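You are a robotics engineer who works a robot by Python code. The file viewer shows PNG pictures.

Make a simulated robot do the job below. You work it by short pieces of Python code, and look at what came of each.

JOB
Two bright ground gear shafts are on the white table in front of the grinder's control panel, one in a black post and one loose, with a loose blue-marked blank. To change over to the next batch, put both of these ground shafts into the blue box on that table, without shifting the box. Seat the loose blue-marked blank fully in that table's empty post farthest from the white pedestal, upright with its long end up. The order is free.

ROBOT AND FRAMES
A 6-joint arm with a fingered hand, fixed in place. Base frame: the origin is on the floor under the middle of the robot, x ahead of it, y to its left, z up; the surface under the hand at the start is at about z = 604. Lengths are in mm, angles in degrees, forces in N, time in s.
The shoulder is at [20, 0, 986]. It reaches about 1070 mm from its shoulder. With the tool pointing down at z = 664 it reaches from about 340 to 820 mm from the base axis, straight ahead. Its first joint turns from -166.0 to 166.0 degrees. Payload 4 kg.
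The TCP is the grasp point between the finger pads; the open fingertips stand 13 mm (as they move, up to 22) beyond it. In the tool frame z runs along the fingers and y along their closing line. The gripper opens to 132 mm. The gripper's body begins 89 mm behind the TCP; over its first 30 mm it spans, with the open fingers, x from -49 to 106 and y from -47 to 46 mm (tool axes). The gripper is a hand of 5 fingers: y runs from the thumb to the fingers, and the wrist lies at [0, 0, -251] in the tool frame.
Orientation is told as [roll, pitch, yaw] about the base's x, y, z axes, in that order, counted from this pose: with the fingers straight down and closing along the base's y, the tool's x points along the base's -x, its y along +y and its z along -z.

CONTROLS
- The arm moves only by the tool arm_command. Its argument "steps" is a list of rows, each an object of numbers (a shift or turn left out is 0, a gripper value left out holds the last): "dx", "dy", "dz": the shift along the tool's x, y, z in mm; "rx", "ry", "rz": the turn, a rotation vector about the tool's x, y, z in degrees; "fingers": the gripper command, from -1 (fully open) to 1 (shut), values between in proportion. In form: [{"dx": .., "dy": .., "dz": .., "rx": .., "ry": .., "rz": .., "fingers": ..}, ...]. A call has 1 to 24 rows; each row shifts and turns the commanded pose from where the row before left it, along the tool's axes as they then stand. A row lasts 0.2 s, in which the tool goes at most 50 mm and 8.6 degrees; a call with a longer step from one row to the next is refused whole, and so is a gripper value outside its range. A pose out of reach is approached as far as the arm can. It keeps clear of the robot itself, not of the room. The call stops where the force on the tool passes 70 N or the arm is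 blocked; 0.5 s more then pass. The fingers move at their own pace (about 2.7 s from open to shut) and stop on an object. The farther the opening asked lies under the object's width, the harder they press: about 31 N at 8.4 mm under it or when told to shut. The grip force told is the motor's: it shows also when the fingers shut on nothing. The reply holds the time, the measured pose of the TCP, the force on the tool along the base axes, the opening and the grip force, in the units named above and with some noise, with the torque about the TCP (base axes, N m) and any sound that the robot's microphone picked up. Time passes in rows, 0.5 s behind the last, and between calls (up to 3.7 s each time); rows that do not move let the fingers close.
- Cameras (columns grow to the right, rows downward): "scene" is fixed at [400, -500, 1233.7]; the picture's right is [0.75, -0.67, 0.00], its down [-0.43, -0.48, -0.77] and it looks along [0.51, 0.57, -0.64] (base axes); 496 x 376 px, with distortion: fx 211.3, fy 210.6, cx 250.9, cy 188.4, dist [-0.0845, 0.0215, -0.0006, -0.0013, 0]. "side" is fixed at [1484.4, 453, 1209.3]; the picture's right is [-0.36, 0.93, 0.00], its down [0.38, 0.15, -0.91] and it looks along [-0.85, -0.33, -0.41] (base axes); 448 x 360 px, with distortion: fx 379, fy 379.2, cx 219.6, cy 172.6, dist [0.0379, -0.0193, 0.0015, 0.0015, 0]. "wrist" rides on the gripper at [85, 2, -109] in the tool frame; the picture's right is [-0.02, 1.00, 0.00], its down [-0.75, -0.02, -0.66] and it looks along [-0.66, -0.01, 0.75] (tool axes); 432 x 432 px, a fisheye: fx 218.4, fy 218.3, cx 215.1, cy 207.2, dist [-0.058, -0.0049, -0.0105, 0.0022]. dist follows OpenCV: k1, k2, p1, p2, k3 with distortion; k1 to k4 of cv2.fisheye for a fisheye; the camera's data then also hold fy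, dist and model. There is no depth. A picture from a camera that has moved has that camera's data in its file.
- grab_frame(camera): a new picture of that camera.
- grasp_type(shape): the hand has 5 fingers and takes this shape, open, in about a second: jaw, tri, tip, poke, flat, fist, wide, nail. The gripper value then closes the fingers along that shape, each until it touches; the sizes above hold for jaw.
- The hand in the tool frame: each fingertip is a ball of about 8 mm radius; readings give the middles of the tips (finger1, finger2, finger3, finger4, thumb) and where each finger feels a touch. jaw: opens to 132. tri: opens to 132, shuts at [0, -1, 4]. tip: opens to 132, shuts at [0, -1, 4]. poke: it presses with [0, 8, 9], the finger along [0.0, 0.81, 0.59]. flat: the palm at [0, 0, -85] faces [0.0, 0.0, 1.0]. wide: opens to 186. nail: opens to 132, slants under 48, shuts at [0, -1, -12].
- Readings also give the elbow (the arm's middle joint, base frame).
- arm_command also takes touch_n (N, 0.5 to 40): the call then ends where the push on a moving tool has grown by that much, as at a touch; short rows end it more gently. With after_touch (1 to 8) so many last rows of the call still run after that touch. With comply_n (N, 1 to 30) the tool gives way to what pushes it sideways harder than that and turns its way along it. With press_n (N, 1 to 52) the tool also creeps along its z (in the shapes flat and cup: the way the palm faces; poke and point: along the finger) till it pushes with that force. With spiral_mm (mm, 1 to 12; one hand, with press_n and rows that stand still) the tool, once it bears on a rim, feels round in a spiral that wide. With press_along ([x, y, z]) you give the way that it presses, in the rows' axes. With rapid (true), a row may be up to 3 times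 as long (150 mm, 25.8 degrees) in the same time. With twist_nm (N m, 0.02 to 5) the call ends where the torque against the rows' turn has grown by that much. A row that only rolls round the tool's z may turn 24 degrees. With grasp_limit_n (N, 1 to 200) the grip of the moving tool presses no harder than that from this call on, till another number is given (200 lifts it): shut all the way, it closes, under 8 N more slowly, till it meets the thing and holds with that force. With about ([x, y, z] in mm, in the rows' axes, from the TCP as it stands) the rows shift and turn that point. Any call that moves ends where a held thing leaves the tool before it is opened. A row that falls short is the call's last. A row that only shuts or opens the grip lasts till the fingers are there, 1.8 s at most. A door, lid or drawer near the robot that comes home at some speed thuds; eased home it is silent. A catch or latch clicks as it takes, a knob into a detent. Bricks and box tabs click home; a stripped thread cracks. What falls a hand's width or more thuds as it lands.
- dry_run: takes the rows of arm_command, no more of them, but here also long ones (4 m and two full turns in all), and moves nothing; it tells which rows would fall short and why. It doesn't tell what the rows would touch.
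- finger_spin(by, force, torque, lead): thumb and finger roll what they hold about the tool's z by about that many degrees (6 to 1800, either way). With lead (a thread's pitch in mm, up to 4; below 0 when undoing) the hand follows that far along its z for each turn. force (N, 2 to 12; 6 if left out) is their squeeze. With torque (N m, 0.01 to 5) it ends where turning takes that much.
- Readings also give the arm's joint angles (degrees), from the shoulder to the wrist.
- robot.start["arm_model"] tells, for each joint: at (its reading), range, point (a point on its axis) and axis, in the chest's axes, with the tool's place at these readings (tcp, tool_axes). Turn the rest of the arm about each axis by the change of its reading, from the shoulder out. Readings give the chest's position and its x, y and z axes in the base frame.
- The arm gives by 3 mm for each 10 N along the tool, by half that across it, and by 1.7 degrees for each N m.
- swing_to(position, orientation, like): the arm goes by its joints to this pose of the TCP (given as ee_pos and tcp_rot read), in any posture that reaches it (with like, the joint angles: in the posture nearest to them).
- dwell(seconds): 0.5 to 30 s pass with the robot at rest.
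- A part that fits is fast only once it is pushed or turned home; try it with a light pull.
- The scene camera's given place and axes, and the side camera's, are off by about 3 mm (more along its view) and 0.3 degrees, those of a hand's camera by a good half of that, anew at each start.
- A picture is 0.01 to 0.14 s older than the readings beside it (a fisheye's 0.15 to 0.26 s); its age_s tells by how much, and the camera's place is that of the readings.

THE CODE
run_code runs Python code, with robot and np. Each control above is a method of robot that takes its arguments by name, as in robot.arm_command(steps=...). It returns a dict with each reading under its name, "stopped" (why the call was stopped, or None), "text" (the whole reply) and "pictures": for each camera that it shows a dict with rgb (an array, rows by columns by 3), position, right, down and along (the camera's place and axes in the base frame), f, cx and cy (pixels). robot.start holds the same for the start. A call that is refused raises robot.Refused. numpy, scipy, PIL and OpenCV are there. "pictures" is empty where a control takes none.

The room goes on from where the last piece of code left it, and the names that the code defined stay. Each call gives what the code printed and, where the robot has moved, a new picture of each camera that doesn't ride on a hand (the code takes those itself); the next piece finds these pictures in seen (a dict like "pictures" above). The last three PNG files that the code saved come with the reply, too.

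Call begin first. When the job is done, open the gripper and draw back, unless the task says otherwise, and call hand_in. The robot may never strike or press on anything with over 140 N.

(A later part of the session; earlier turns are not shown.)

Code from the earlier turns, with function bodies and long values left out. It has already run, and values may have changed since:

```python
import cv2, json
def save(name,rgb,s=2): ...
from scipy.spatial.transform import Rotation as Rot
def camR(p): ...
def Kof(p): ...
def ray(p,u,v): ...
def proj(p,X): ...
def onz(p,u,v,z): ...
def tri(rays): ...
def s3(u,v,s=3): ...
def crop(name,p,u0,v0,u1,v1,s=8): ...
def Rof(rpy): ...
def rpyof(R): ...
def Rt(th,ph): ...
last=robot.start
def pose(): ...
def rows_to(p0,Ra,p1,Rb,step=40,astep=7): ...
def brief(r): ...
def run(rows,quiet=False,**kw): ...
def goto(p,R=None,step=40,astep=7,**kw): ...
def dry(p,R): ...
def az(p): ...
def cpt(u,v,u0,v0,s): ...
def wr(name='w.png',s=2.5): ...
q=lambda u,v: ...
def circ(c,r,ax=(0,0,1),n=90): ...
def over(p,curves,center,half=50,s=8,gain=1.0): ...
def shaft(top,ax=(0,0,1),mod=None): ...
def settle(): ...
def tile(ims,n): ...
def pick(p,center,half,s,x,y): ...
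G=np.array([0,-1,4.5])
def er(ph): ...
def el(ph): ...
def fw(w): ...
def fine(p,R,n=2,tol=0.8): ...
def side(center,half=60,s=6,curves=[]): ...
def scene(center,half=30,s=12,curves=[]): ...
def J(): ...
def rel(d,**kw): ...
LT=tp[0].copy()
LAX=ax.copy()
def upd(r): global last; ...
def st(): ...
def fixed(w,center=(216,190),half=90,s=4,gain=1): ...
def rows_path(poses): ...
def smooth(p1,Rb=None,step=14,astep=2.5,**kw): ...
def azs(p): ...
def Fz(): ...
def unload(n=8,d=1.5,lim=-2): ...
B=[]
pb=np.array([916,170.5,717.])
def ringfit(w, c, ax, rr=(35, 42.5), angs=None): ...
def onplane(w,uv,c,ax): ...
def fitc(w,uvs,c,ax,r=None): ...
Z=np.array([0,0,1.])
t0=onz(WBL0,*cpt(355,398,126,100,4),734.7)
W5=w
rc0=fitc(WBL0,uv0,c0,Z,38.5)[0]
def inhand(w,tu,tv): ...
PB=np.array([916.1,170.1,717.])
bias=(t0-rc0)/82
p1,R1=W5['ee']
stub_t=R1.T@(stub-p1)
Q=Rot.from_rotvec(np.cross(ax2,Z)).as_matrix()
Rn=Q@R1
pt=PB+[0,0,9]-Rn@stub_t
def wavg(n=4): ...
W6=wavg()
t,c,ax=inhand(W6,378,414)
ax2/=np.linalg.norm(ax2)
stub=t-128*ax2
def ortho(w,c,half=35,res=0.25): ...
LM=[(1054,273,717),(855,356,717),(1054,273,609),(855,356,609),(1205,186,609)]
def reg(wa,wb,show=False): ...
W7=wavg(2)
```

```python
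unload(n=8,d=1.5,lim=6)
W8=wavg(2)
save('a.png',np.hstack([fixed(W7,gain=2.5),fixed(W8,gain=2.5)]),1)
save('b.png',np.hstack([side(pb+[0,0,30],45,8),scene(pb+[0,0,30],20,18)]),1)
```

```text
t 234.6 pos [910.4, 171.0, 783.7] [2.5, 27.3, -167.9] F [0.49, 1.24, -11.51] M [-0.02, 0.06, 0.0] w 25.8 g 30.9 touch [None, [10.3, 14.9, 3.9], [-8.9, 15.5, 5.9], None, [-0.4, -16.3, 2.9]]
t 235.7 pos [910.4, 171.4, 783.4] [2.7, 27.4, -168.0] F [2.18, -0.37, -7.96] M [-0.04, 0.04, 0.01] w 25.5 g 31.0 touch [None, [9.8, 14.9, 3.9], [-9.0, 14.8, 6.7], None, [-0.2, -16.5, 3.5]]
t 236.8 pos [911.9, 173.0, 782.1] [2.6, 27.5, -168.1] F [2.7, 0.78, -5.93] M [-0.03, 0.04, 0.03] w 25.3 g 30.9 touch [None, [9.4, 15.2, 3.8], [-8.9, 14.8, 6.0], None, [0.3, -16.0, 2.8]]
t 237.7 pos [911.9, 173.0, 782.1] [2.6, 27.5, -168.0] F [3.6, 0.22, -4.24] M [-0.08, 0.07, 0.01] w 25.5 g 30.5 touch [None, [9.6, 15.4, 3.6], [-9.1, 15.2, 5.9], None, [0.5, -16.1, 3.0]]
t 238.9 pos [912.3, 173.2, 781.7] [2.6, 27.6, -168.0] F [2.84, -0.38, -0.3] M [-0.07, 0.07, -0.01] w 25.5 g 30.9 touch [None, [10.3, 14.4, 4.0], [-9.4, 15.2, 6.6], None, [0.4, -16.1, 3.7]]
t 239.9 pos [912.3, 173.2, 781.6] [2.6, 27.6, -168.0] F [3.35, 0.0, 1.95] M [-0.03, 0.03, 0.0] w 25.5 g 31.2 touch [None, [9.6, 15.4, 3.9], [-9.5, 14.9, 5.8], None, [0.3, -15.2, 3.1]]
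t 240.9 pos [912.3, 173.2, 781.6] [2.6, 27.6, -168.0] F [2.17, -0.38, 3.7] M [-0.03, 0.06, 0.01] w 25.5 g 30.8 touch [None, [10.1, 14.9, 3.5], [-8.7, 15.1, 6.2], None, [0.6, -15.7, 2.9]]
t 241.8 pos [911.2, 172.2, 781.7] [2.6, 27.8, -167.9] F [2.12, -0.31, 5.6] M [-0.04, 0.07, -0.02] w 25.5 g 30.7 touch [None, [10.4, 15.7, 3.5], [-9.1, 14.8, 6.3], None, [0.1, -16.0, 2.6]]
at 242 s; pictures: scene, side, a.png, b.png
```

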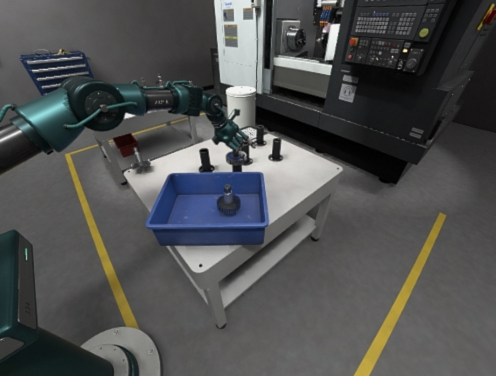

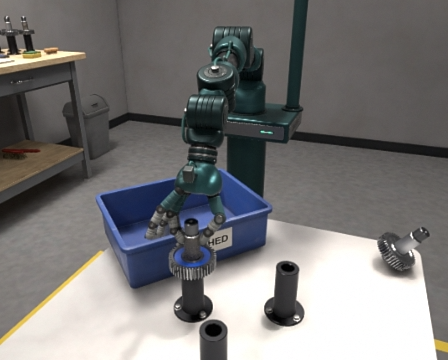

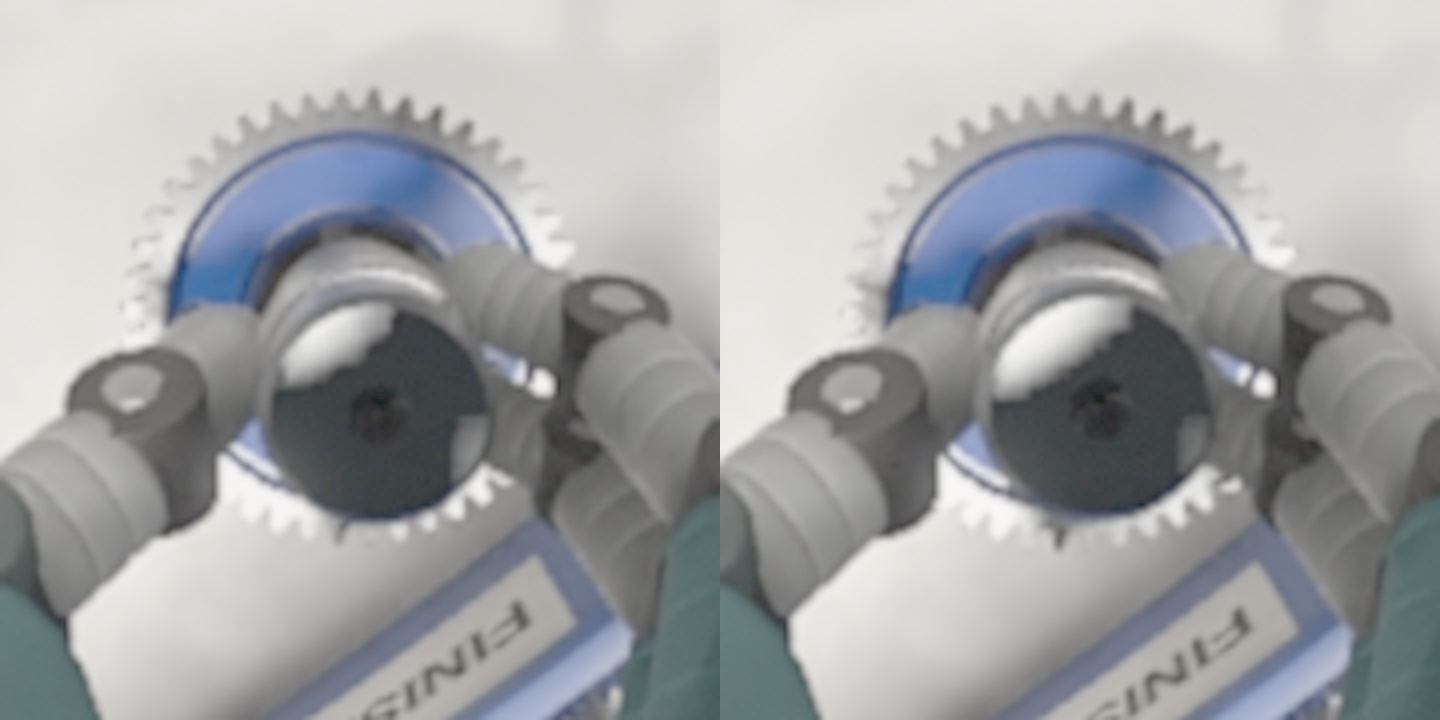

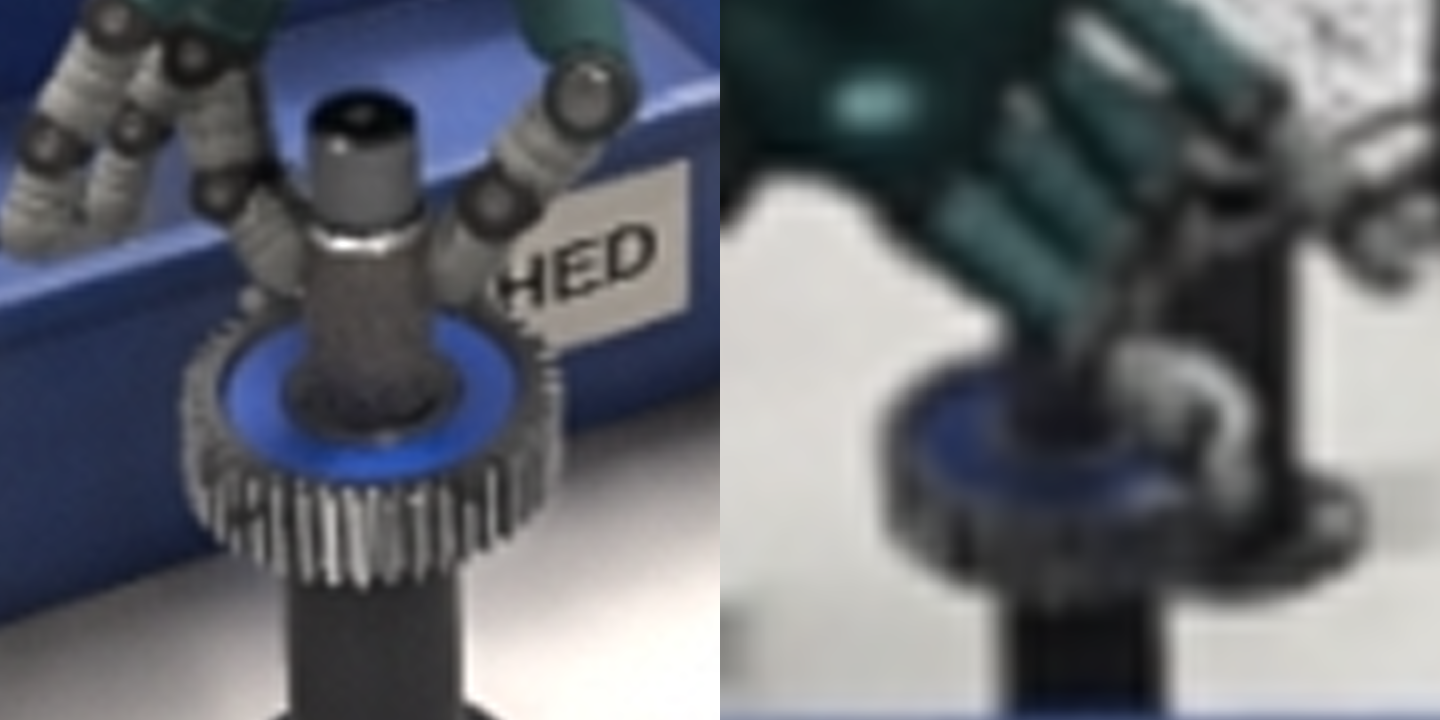

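```python
rel([0,0,2.5],quiet=True); st()
run([dict(fingers=fw(38))],quiet=True); st()
run([dict(fingers=fw(80))],quiet=True); st()
rel([0,0,100],step=10,quiet=True); settle()
C=[wr(None)]
for p in [(870,240,895),(880,105,895)]:
    smooth(p,Rt(32,azs(p)),step=25,quiet=True); settle(); C.append(wr(None))
bt3=np.array([916.3,170.2,821.9])
dd=robot.grab_frame(camera='side')['pictures']['side']
save('a.png',tile([over(w,shaft(bt3)[:5]+[[bt3]],bt3-[0,0,30],60,6,gain=1.5) for w in C]+[over(dd,[],bt3-[0,0,90],45,8)],2),1)
```

```text
t 243.4 pos [911.2, 172.1, 781.9] [2.6, 27.7, -168.0] F [2.77, -0.18, 2.16] M [-0.03, 0.07, 0.01] w 25.5 g 30.4 touch [None, [9.8, 15.9, 4.1], [-9.0, 15.6, 6.3], None, [0.4, -16.6, 2.6]]
t 246.5 pos [911.1, 172.0, 782.4] [2.6, 27.7, -168.0] F [0.34, -0.11, 0.11] M [-0.01, 0.01, -0.01] w 38.0 g 0.0 touch None
t 248.6 pos [911.1, 172.0, 782.4] [2.6, 27.7, -168.0] F [-0.11, 0.04, 0.47] M [-0.01, 0.02, -0.01] w 79.3 g 0.1 touch None
at 258 s; pictures: scene, side, a.png
```

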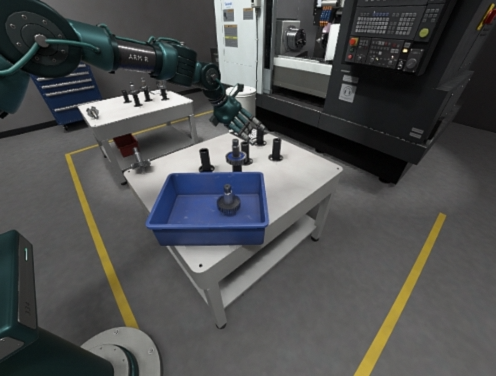

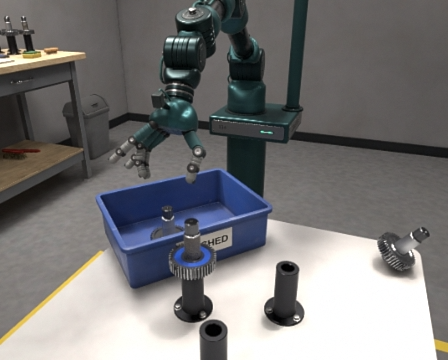

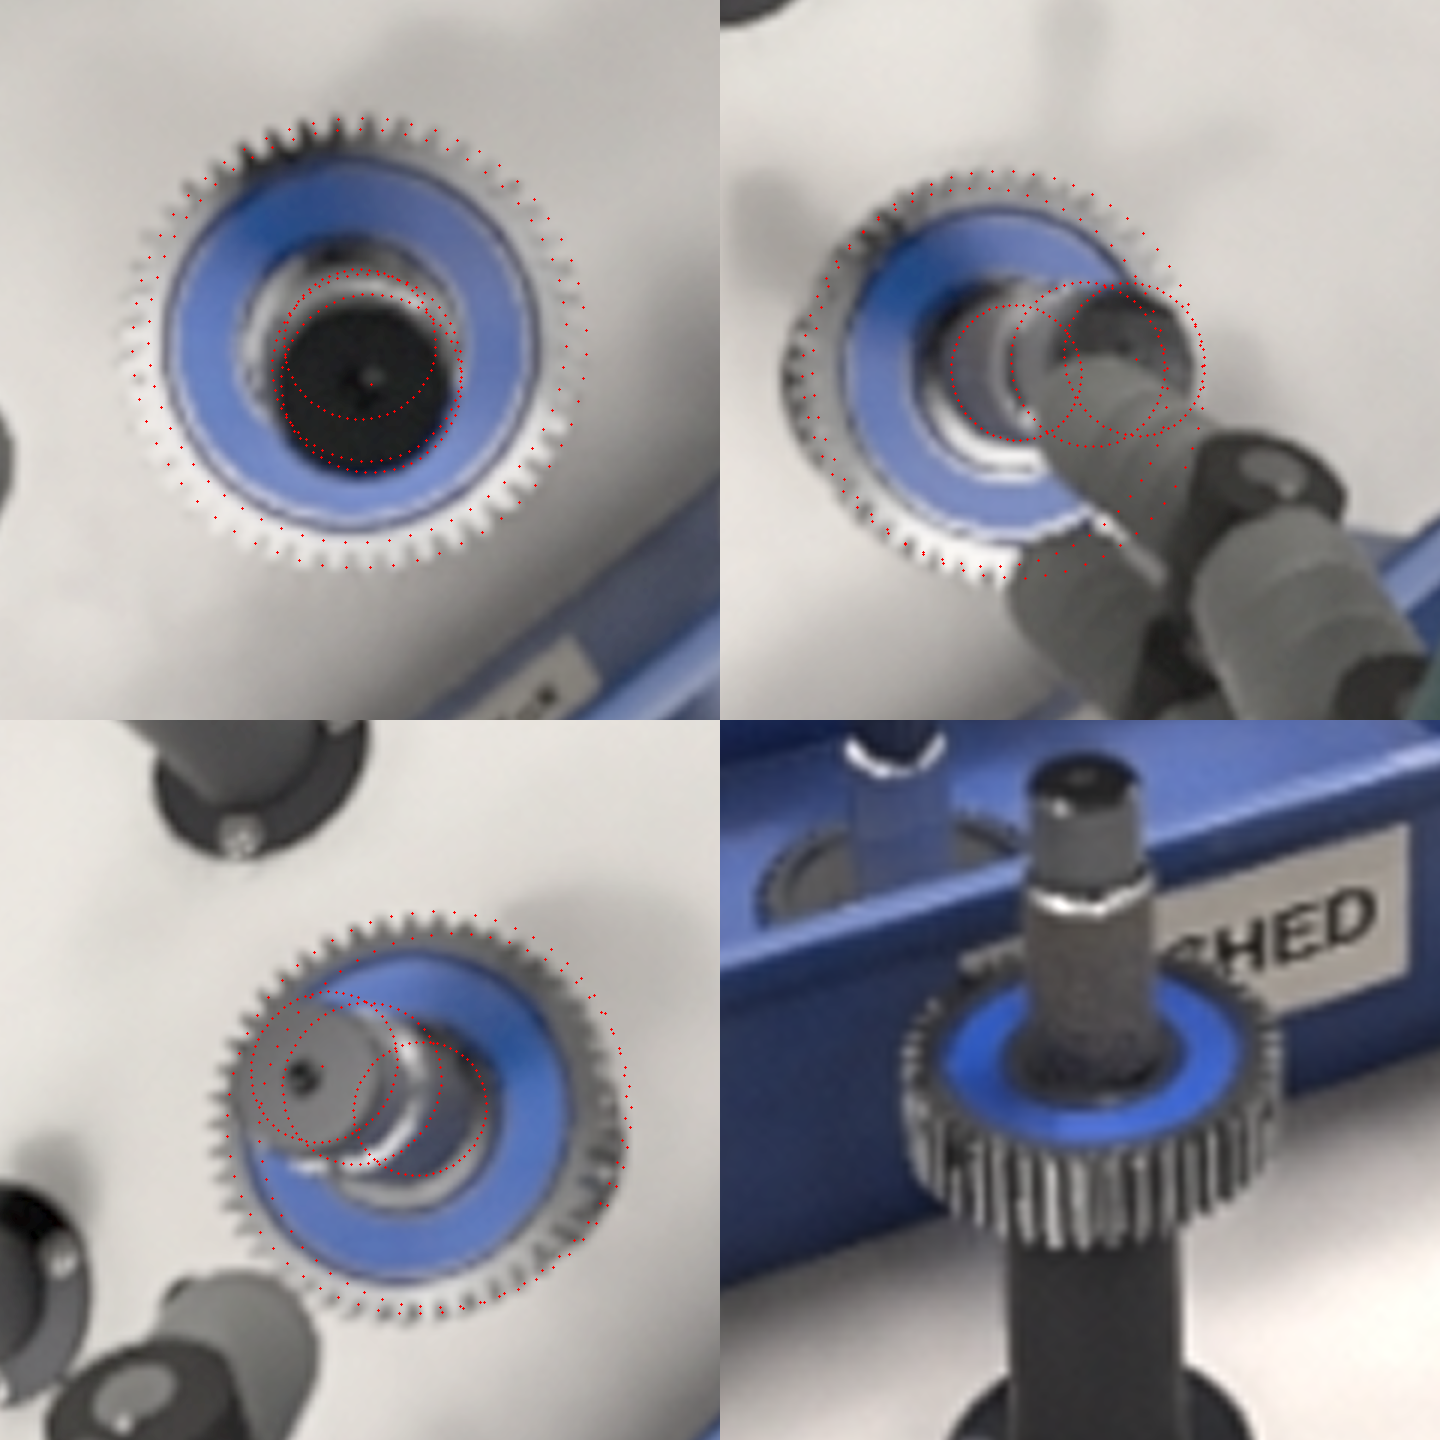

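```python
def unit(v): v=np.array(v,float); return v/np.linalg.norm(v)
def graspR(axv,th,phz):
    z=Rt(th,phz)[:,2]; x=unit(axv-z*(axv@z)); return np.stack([x,np.cross(z,x),z],1)
corr=-2*er(47)+1*el(47)-[0,0,1.5]
gp=LT+corr-47*LAX
Rg=graspR(LAX,12,azs(gp)); pg=gp-Rg@G
print(gp,pg,rpyof(Rg),'alpha',np.degrees(np.arccos(-Rg[:,2]@LAX)))
smooth([800,400,930],Rt(30,27),step=25,quiet=True); settle()
smooth([610,590,850],Rt(22,45),step=25,quiet=True); settle()
pa=pg+[0,0,85]
print(dry(pa,Rg)); print(dry(pg,Rg))
w=wr('w.png'); save('a.png',over(w,shaft(LT,LAX),gp,60,7),1)
```

```text
[592.8 599.5 675.7] [593.1 598.5 680.2] [   5.1   10.9 -108.2] alpha 45.010686229144866
every row is in reach
fingertips at the last pose, as now bent (base frame): [[699.0, 597.0, 793.0], [641.0, 597.0, 767.0], [635.0, 574.0, 761.0], [676.0, 532.0, 779.0], [546.0, 617.0, 758.0]]
every row is in reach
fingertips at the last pose, as now bent (base frame): [[698.0, 597.0, 708.0], [641.0, 597.0, 682.0], [635.0, 574.0, 676.0], [676.0, 532.0, 694.0], [546.0, 617.0, 673.0]]
at 265 s; pictures: scene, side, w.png, a.png
```

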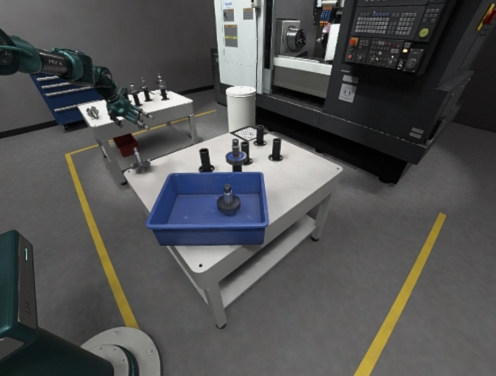

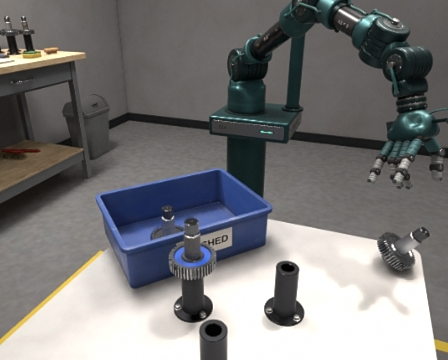

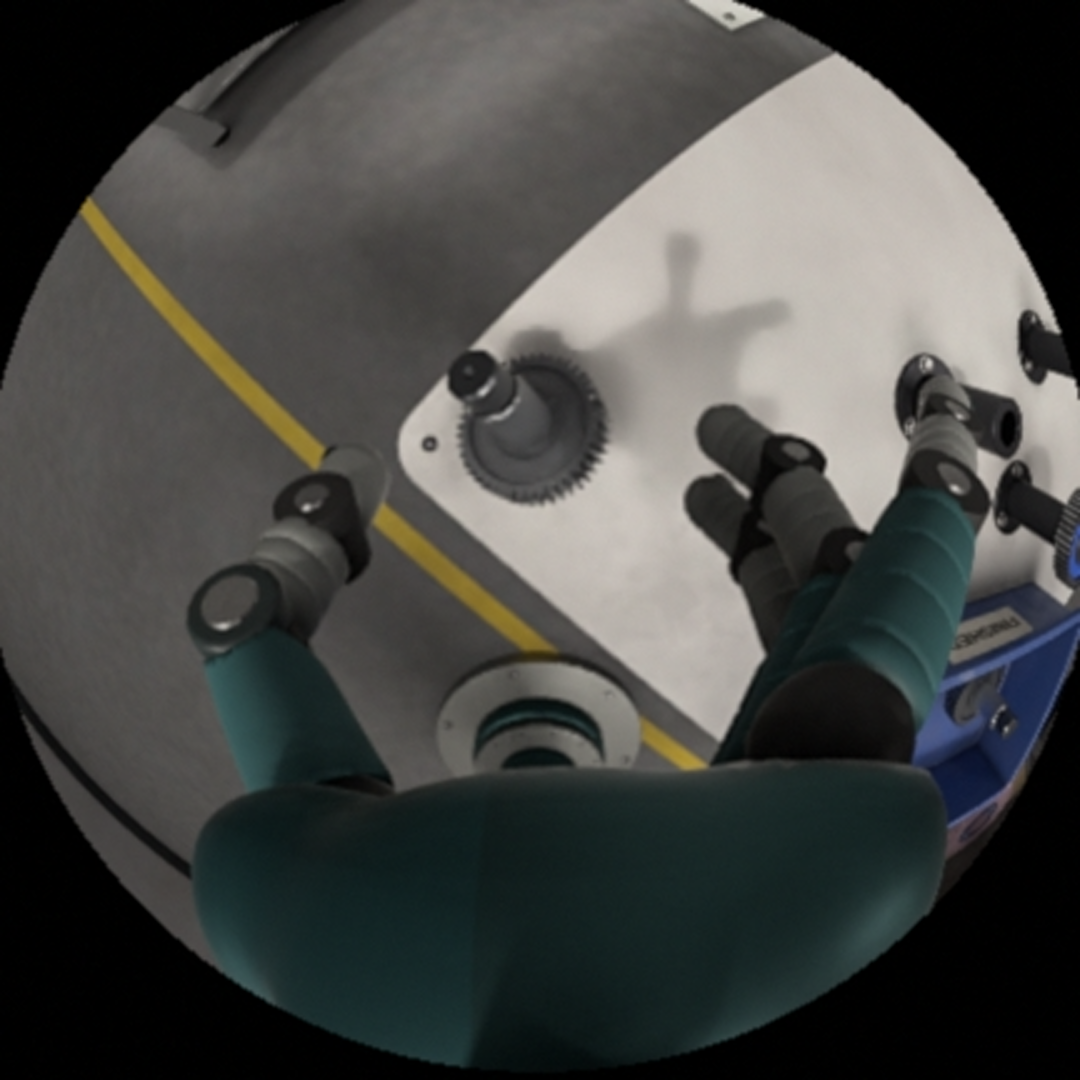

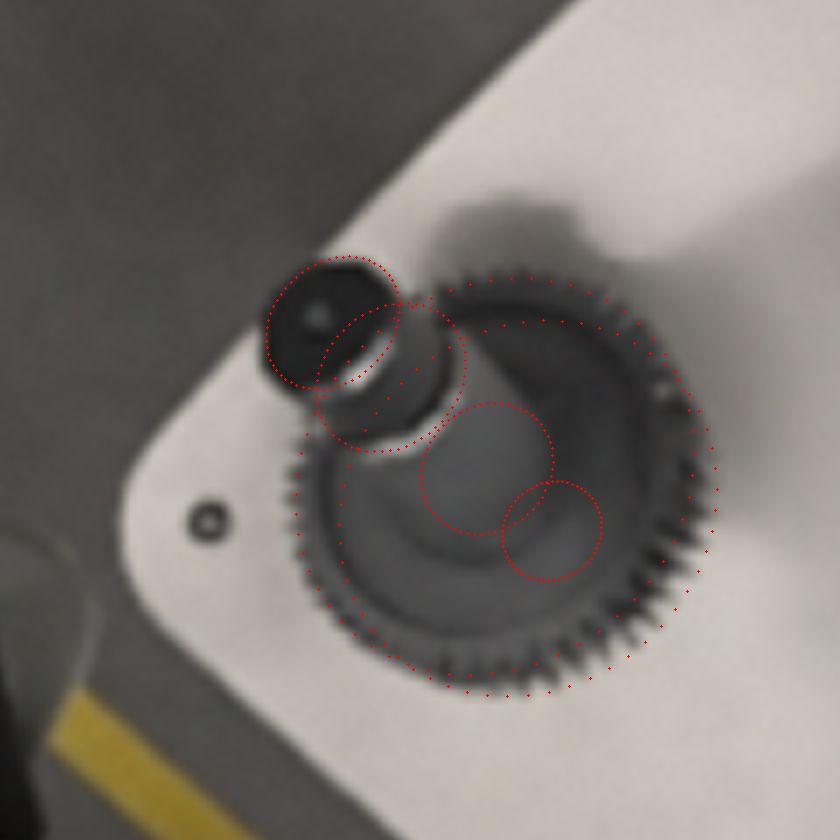

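```python
smooth(pa,Rg,step=14,astep=3,quiet=True); fine(pa,Rg,n=1)
ims=[]
for h in [50,22,0]:
    r=goto(pg+[0,0,h],Rg,step=5,touch_n=2.5); w=wr(None); ims.append(over(w,shaft(LT,LAX)[:4]+[[LT,gp-corr]],gp,90,4))
    if r['stopped']: break
ims.append(side(pg))
save('a.png',tile(ims,2),1); print(pg,J())
```

```text
t 269.8 pos [594.3, 598.0, 766.4] rot [5.0, 10.4, -108.2] F [0.0, -0.1, 0.3] M [0.0, -0.03, 0.01] w 79.4 g 0.0 stop None
t 271.8 pos [593.8, 597.8, 729.2] rot [5.3, 10.9, -108.2] F [0.4, 0.1, -0.3] M [0.0, -0.01, -0.06] w 79.4 g 0.0 stop None
t 274.1 pos [592.7, 598.7, 702.5] rot [4.8, 10.9, -108.3] F [-0.4, -0.4, 0.3] M [-0.01, 0.0, 0.01] w 79.4 g 0.1 stop None
t 276.1 pos [593.5, 597.7, 681.1] rot [5.3, 10.8, -108.7] F [-0.5, 0.0, -0.9] M [0.04, -0.03, 0.0] w 79.4 g 0.1 stop None
[593.1 598.5 680.2] [-46.4, 73.8, 0.0, 46.8, 0.4, 47.3, 65.2]
at 277 s; pictures: scene, side, a.png
```

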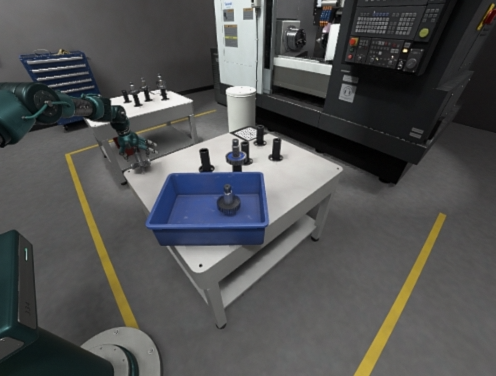

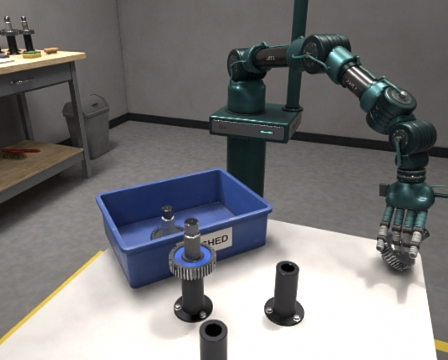

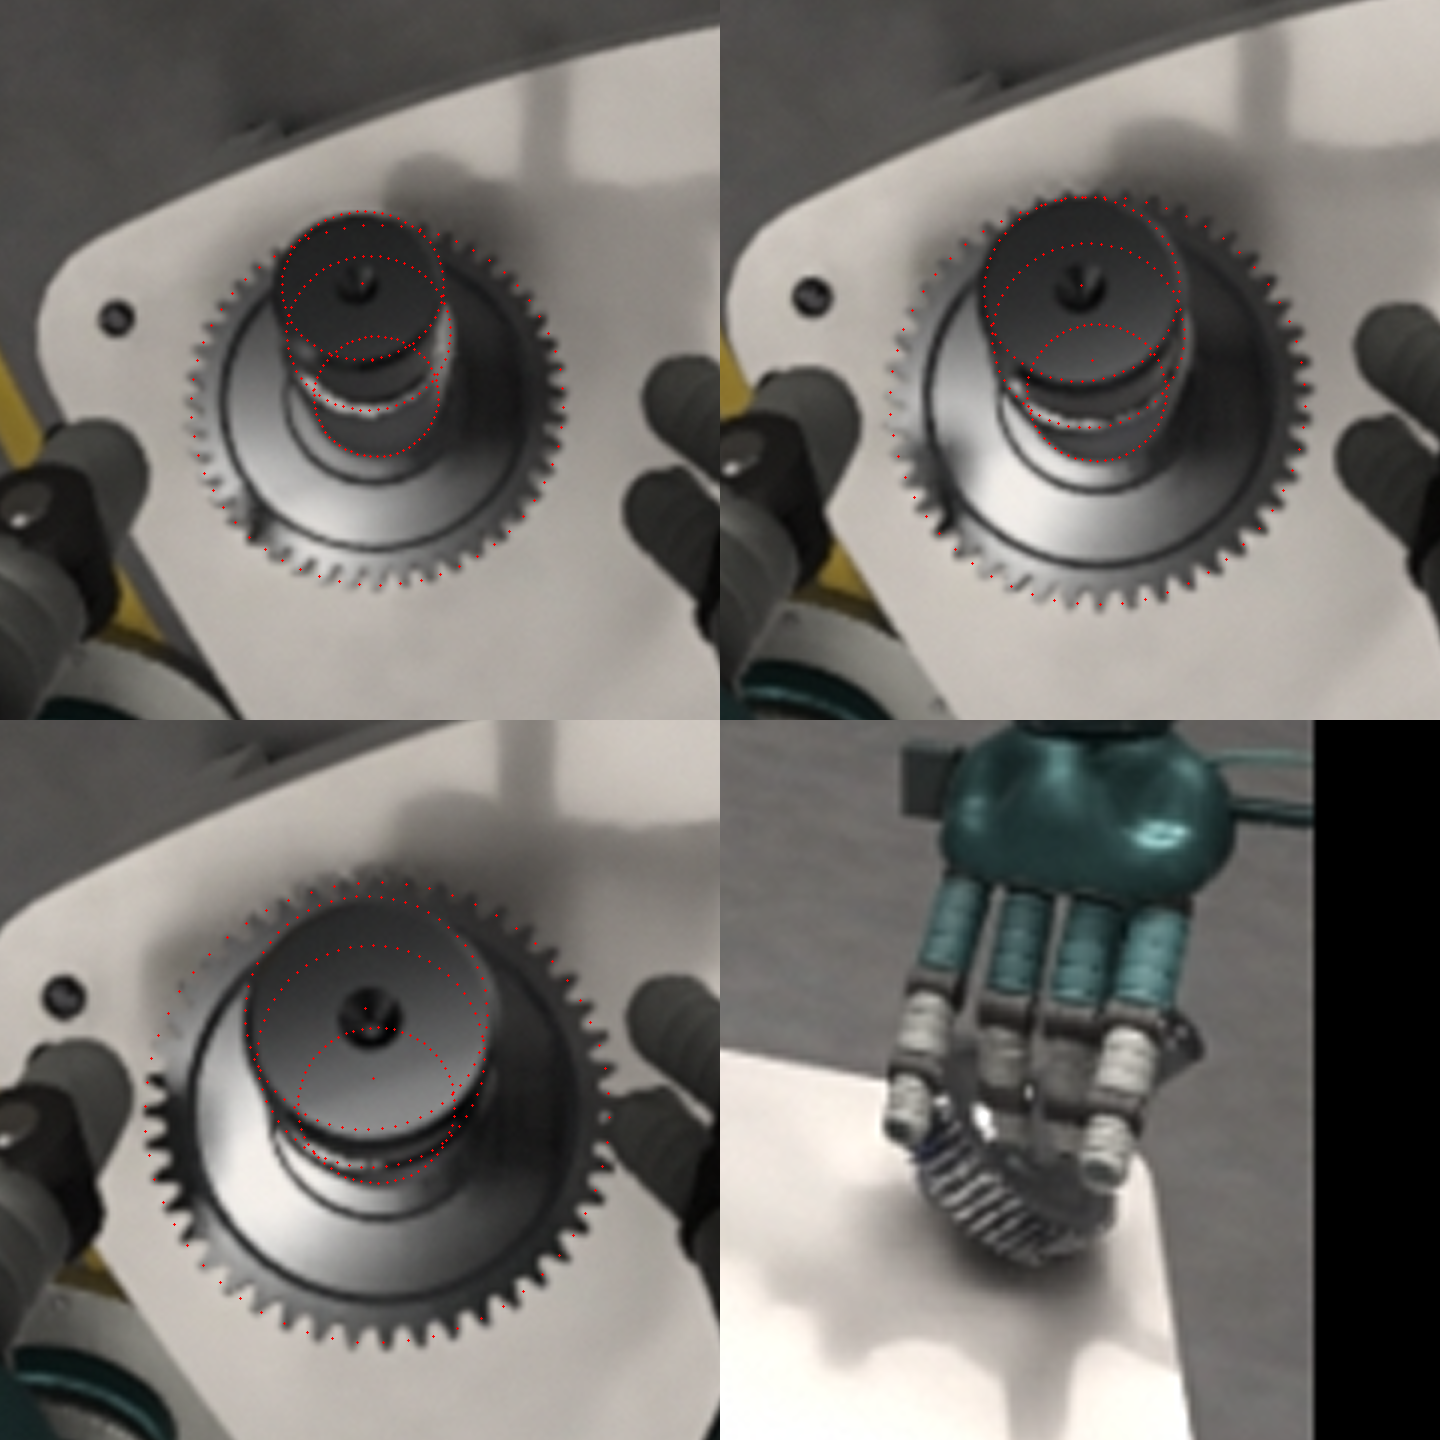

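```python
ims=[]
run([dict(fingers=fw(56))],quiet=True); w=wr(None); ims.append(fixed(w,gain=1.5))
run([dict(fingers=fw(42))],quiet=True); w=wr(None); ims.append(fixed(w,gain=1.5)); st()
run([dict(fingers=1)],grasp_limit_n=6); st(); w=wr(None); ims.append(fixed(w,gain=1.5))
if last.get('touch') and sum(x is not None for x in last['touch'])>=3:
    run([dict(fingers=1)],grasp_limit_n=200); st(); st(); w=wr(None); ims.append(fixed(w,gain=1.5)); WL1=w
save('a.png',tile(ims,2),1)
```

```text
t 281.2 pos [593.6, 597.8, 681.6] [5.3, 10.8, -108.7] F [0.48, -0.16, 0.15] M [-0.01, 0.01, 0.0] w 42.9 g 0.1 touch None
t 282.6 pos [592.3, 598.8, 680.6] rot [5.3, 10.8, -108.7] F [-0.1, -0.7, 0.7] M [-0.04, 0.03, 0.01] w 29.8 g 6.1 stop None
t 283.2 pos [592.2, 598.8, 680.5] [5.3, 10.7, -108.8] F [0.06, -0.6, 0.43] M [-0.01, -0.05, -0.02] w 27.8 g 5.8 touch [None, [10.5, 12.9, 4.1], [-10.8, 14.6, 6.4], None, [0.6, -19.3, 3.6]]
t 284.5 pos [592.2, 598.9, 680.1] rot [5.4, 10.9, -108.6] F [0.9, -0.2, 0.0] M [-0.05, -0.08, 0.04] w 26.6 g 31.1 stop None
t 285.1 pos [592.2, 598.9, 680.1] [5.5, 10.9, -108.6] F [0.02, 0.12, 0.02] M [-0.11, -0.05, 0.04] w 26.6 g 31.4 touch [None, [9.7, 12.7, 4.5], [-9.4, 13.7, 6.0], None, [-0.1, -18.5, 3.0]]
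t 285.7 pos [592.2, 598.9, 680.1] [5.5, 10.9, -108.6] F [0.41, 0.38, -0.02] M [-0.04, -0.06, 0.05] w 26.6 g 31.6 touch [None, [9.9, 13.1, 3.9], [-10.4, 13.9, 6.1], None, [0.5, -18.1, 3.4]]
at 286 s; pictures: scene, side, a.png
```

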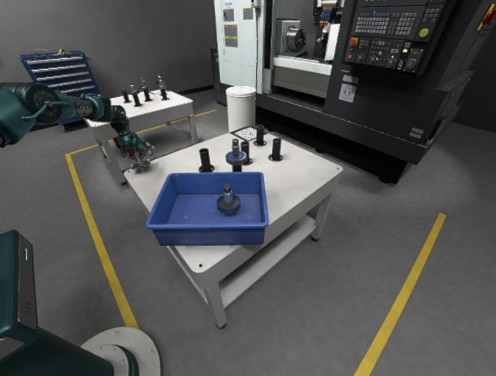

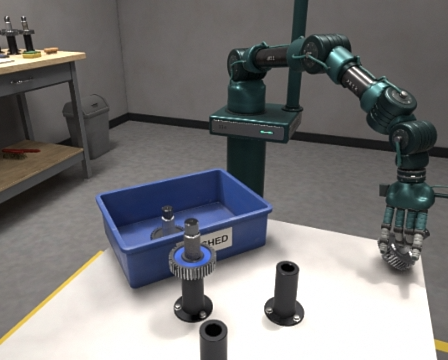

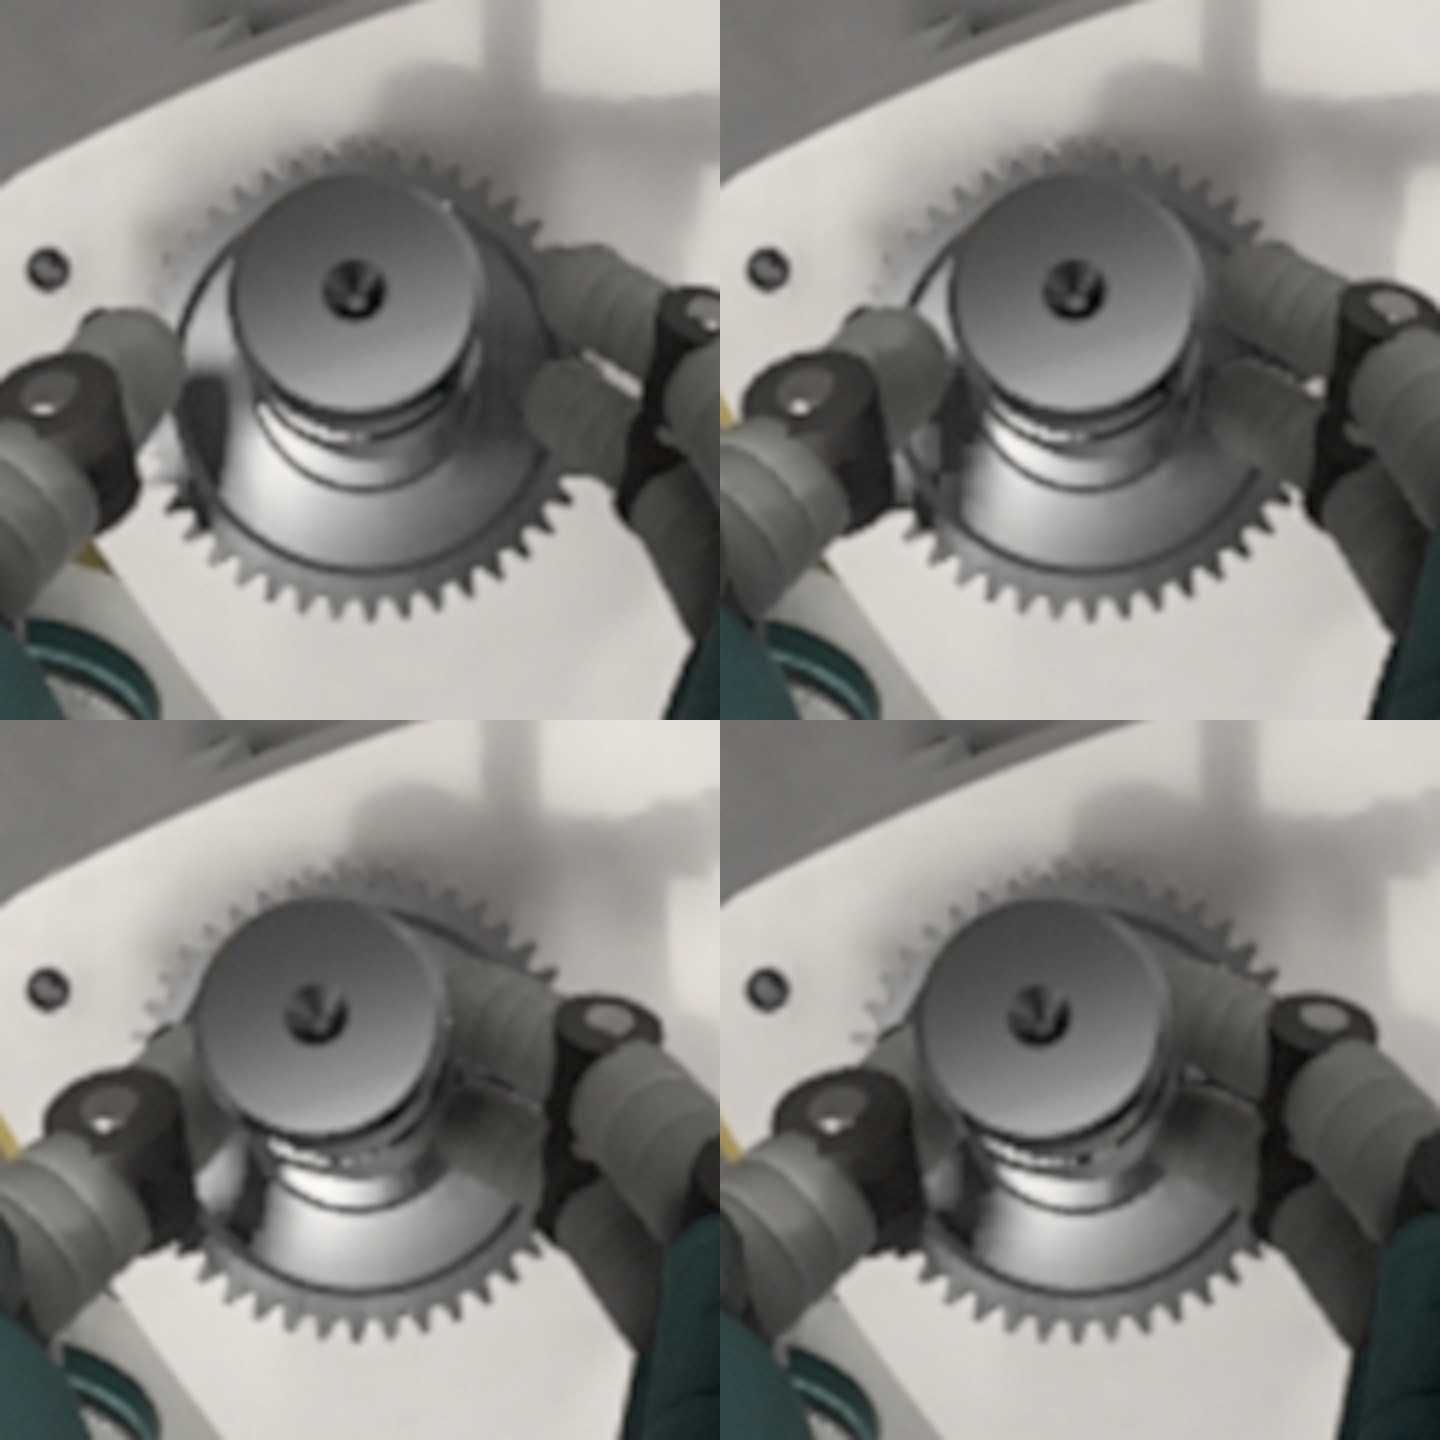

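```python
w=WL1
tN=onplane(w,cpt(318,295,126,100,4),LT,LAX); gN=onplane(w,cpt(357,381,126,100,4),LT-82*LAX,LAX)
print(tN,gN); aN=unit(tN-gN); print(np.round(aN,3).tolist(),np.degrees(np.arccos(aN[2])),az(aN))
lean=34.4; laz=az(aN); dh=er(laz); aN=np.sin(np.radians(lean))*dh+np.cos(np.radians(lean))*Z
pS,RS=pose(); gS=pS+RS@np.array([0,-2,4.5])
Lg=(gS[2]-603.5+13*np.sin(np.radians(lean))*-1)/aN[2]; print('grasp above stub',Lg)
E=gS-Lg*aN+13*(np.cos(np.radians(lean))*dh-np.sin(np.radians(lean))*Z); print('E',E)
nax=unit(np.cross(aN,Z))
def arc(b):
    Q=Rot.from_rotvec(nax*np.radians(b)).as_matrix(); H=Rot.from_rotvec(nax*np.radians(min(b,12)+max(0,b-12)*0.3)).as_matrix()
    R=H@RS; g=E+Q@(gS-E)
    return g-R@np.array([0,-2,4.5]),R
print(robot.dry_run(steps=rows_path([arc(b) for b in np.linspace(0,lean,18)]))['text'], arc(lean)[0])
def stage(b0,b1,dz=0):
    bs=np.linspace(b0,b1,int(np.ceil((b1-b0)/1.2))+1)
    r=run(rows_path([(arc(b)[0]+[0,0,dz*(b-b0)/(b1-b0)],arc(b)[1]) for b in bs]),quiet=True); st(); print('   plan',arc(b1)[0],J())
    return wr(None)
w1=stage(0,6,1); w2=stage(6,13)
save('a.png',tile([fixed(w1,gain=1.5),fixed(w2,gain=1.5),side(gS),scene(gS)],2),1)
```

```text
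[596.6 626.4 716.4] [590.1 580.6 648.7]
[0.08, 0.558, 0.826] 34.296061917489105 81.82512175805157
grasp above stub 78.37555085914727
E [586.2 567.  603.5]
every row is in reach
fingertips at the last pose, as now bent (base frame): [[677.0, 550.0, 705.0], [607.0, 558.0, 688.0], [601.0, 537.0, 677.0], [649.0, 497.0, 667.0], [563.0, 562.0, 683.0]] [585.4 551.4 685.9]
t 288.4 pos [591.4, 591.8, 684.0] [4.2, 17.0, -108.7] F [1.22, 0.63, -3.08] M [-0.06, -0.04, 0.0] w 26.6 g 30.8 touch [None, [10.8, 12.7, 3.1], [-10.8, 13.8, 5.3], None, [0.0, -18.3, 3.2]]
   plan [591.  590.8 683.1] [-44.4, 69.3, 0.0, 58.0, -4.6, 35.5, 66.9]
t 291.1 pos [590.9, 580.5, 686.8] [2.7, 22.8, -109.0] F [0.06, 0.92, -1.14] M [-0.03, 0.03, 0.0] w 26.4 g 31.1 touch [None, [10.3, 13.0, 4.1], [-10.3, 13.9, 6.0], None, [0.2, -18.4, 3.4]]
   plan [589.6 581.1 685.5] [-42.0, 66.5, 0.0, 66.2, -9.2, 25.6, 67.3]
at 292 s; pictures: scene, side, a.png
```

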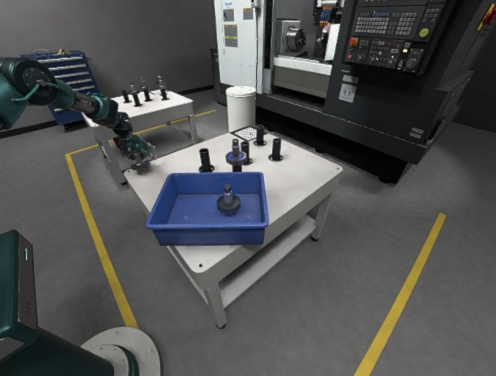

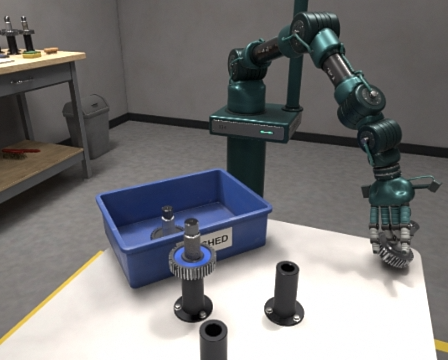

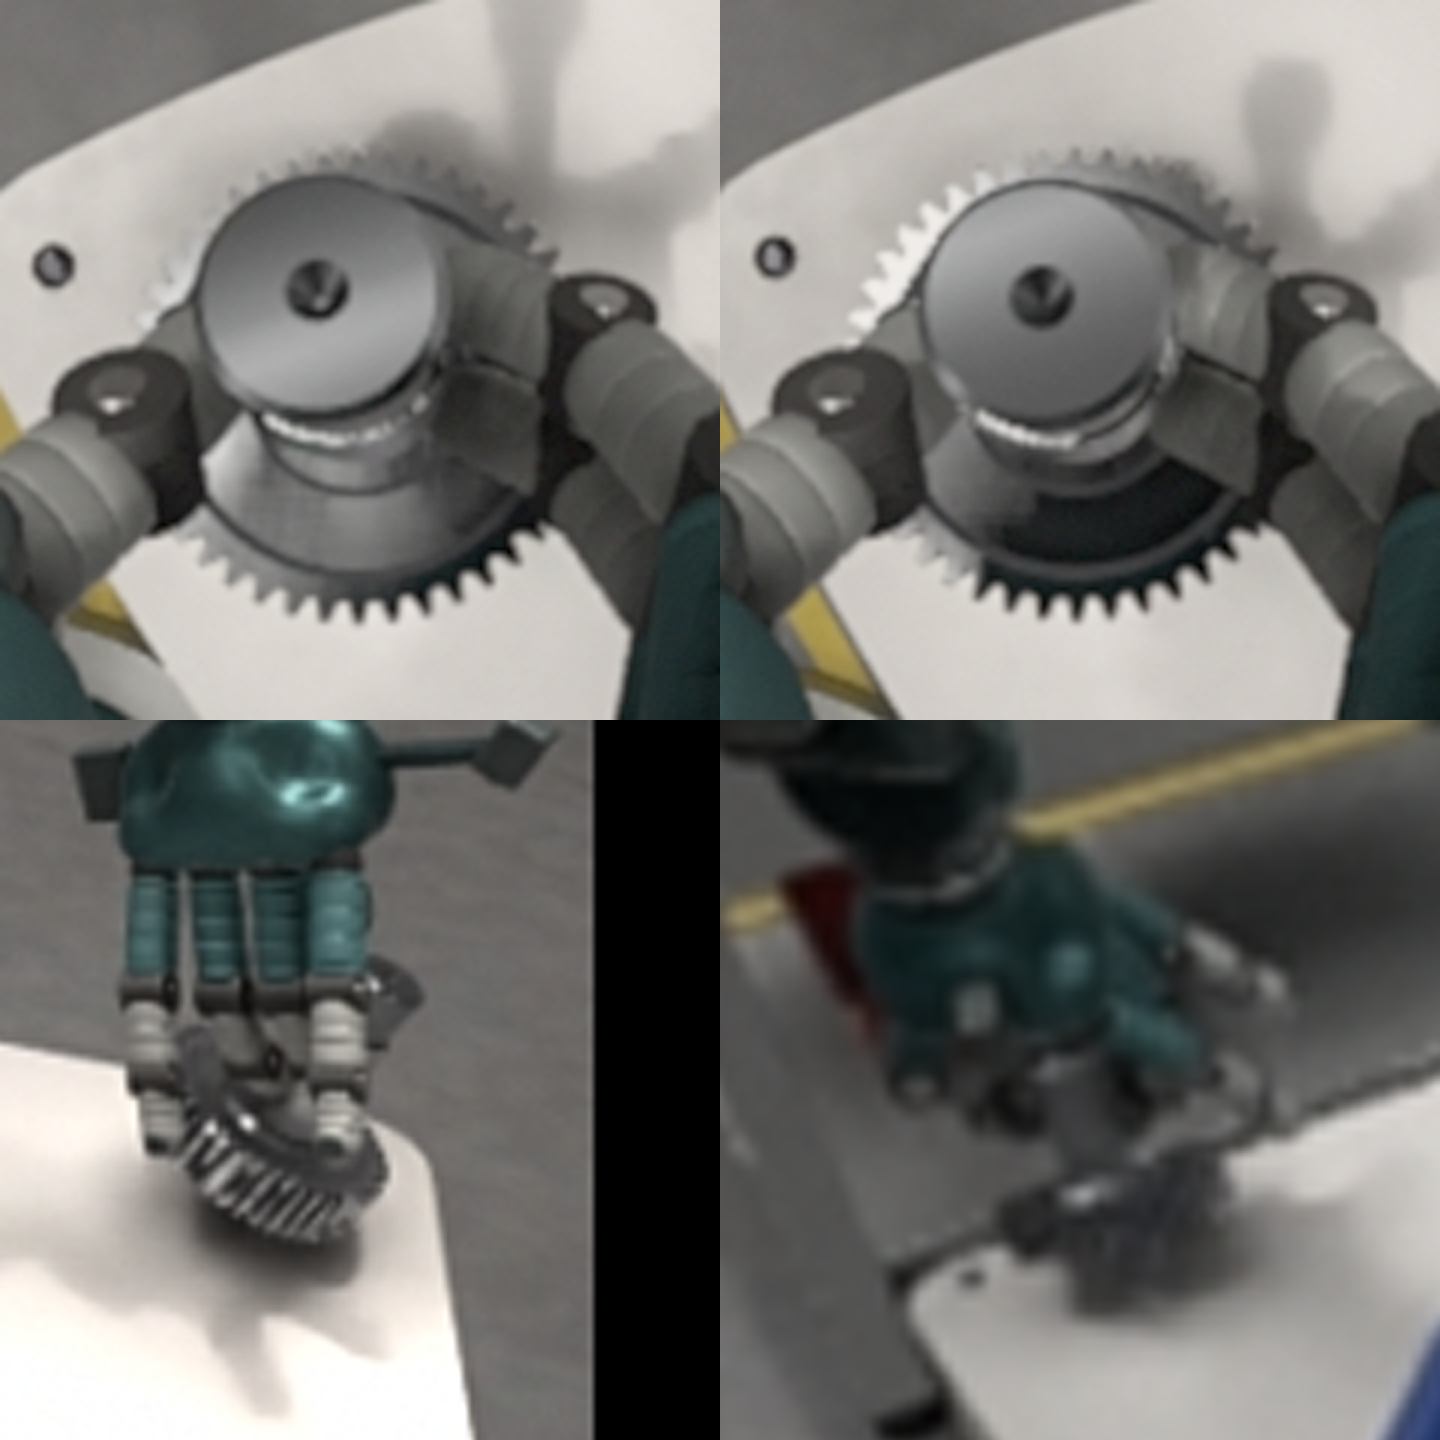

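```python
w1=stage(13,20); w2=stage(20,27); w3=stage(27,lean)
save('a.png',tile([fixed(w2,gain=1.5),fixed(w3,gain=1.5),side(gS),scene(gS)],2),1)
```

```text
t 293.7 pos [589.9, 572.3, 687.9] [2.4, 25.2, -109.4] F [-0.38, 1.05, -0.16] M [0.03, 0.05, -0.01] w 25.6 g 31.2 touch [None, [9.8, 12.9, 4.9], [-9.9, 13.4, 5.3], None, [0.6, -17.4, 3.1]]
   plan [588.3 571.4 686.8] [-40.9, 65.0, 0.0, 70.6, -10.8, 20.7, 66.8]
t 296.4 pos [587.2, 562.1, 689.3] [2.1, 27.4, -109.8] F [-0.65, 0.74, -0.31] M [0.1, 0.04, -0.01] w 25.5 g 31.1 touch [None, [9.5, 13.1, 4.1], [-9.7, 13.5, 6.0], None, [-0.1, -17.5, 3.0]]
   plan [586.9 561.7 687. ] [-39.8, 63.7, 0.0, 74.6, -12.2, 16.2, 66.0]
t 299.4 pos [587.0, 550.7, 688.5] [1.3, 29.5, -110.1] F [0.95, -0.78, 2.31] M [0.16, -0.02, 0.04] w 25.6 g 31.1 touch [None, [10.0, 13.0, 3.9], [-9.1, 13.0, 6.0], None, [0.5, -18.2, 3.1]]
   plan [585.4 551.4 685.9] [-38.4, 62.9, 0.0, 78.2, -14.1, 12.1, 65.1]
at 300 s; pictures: scene, side, a.png
```

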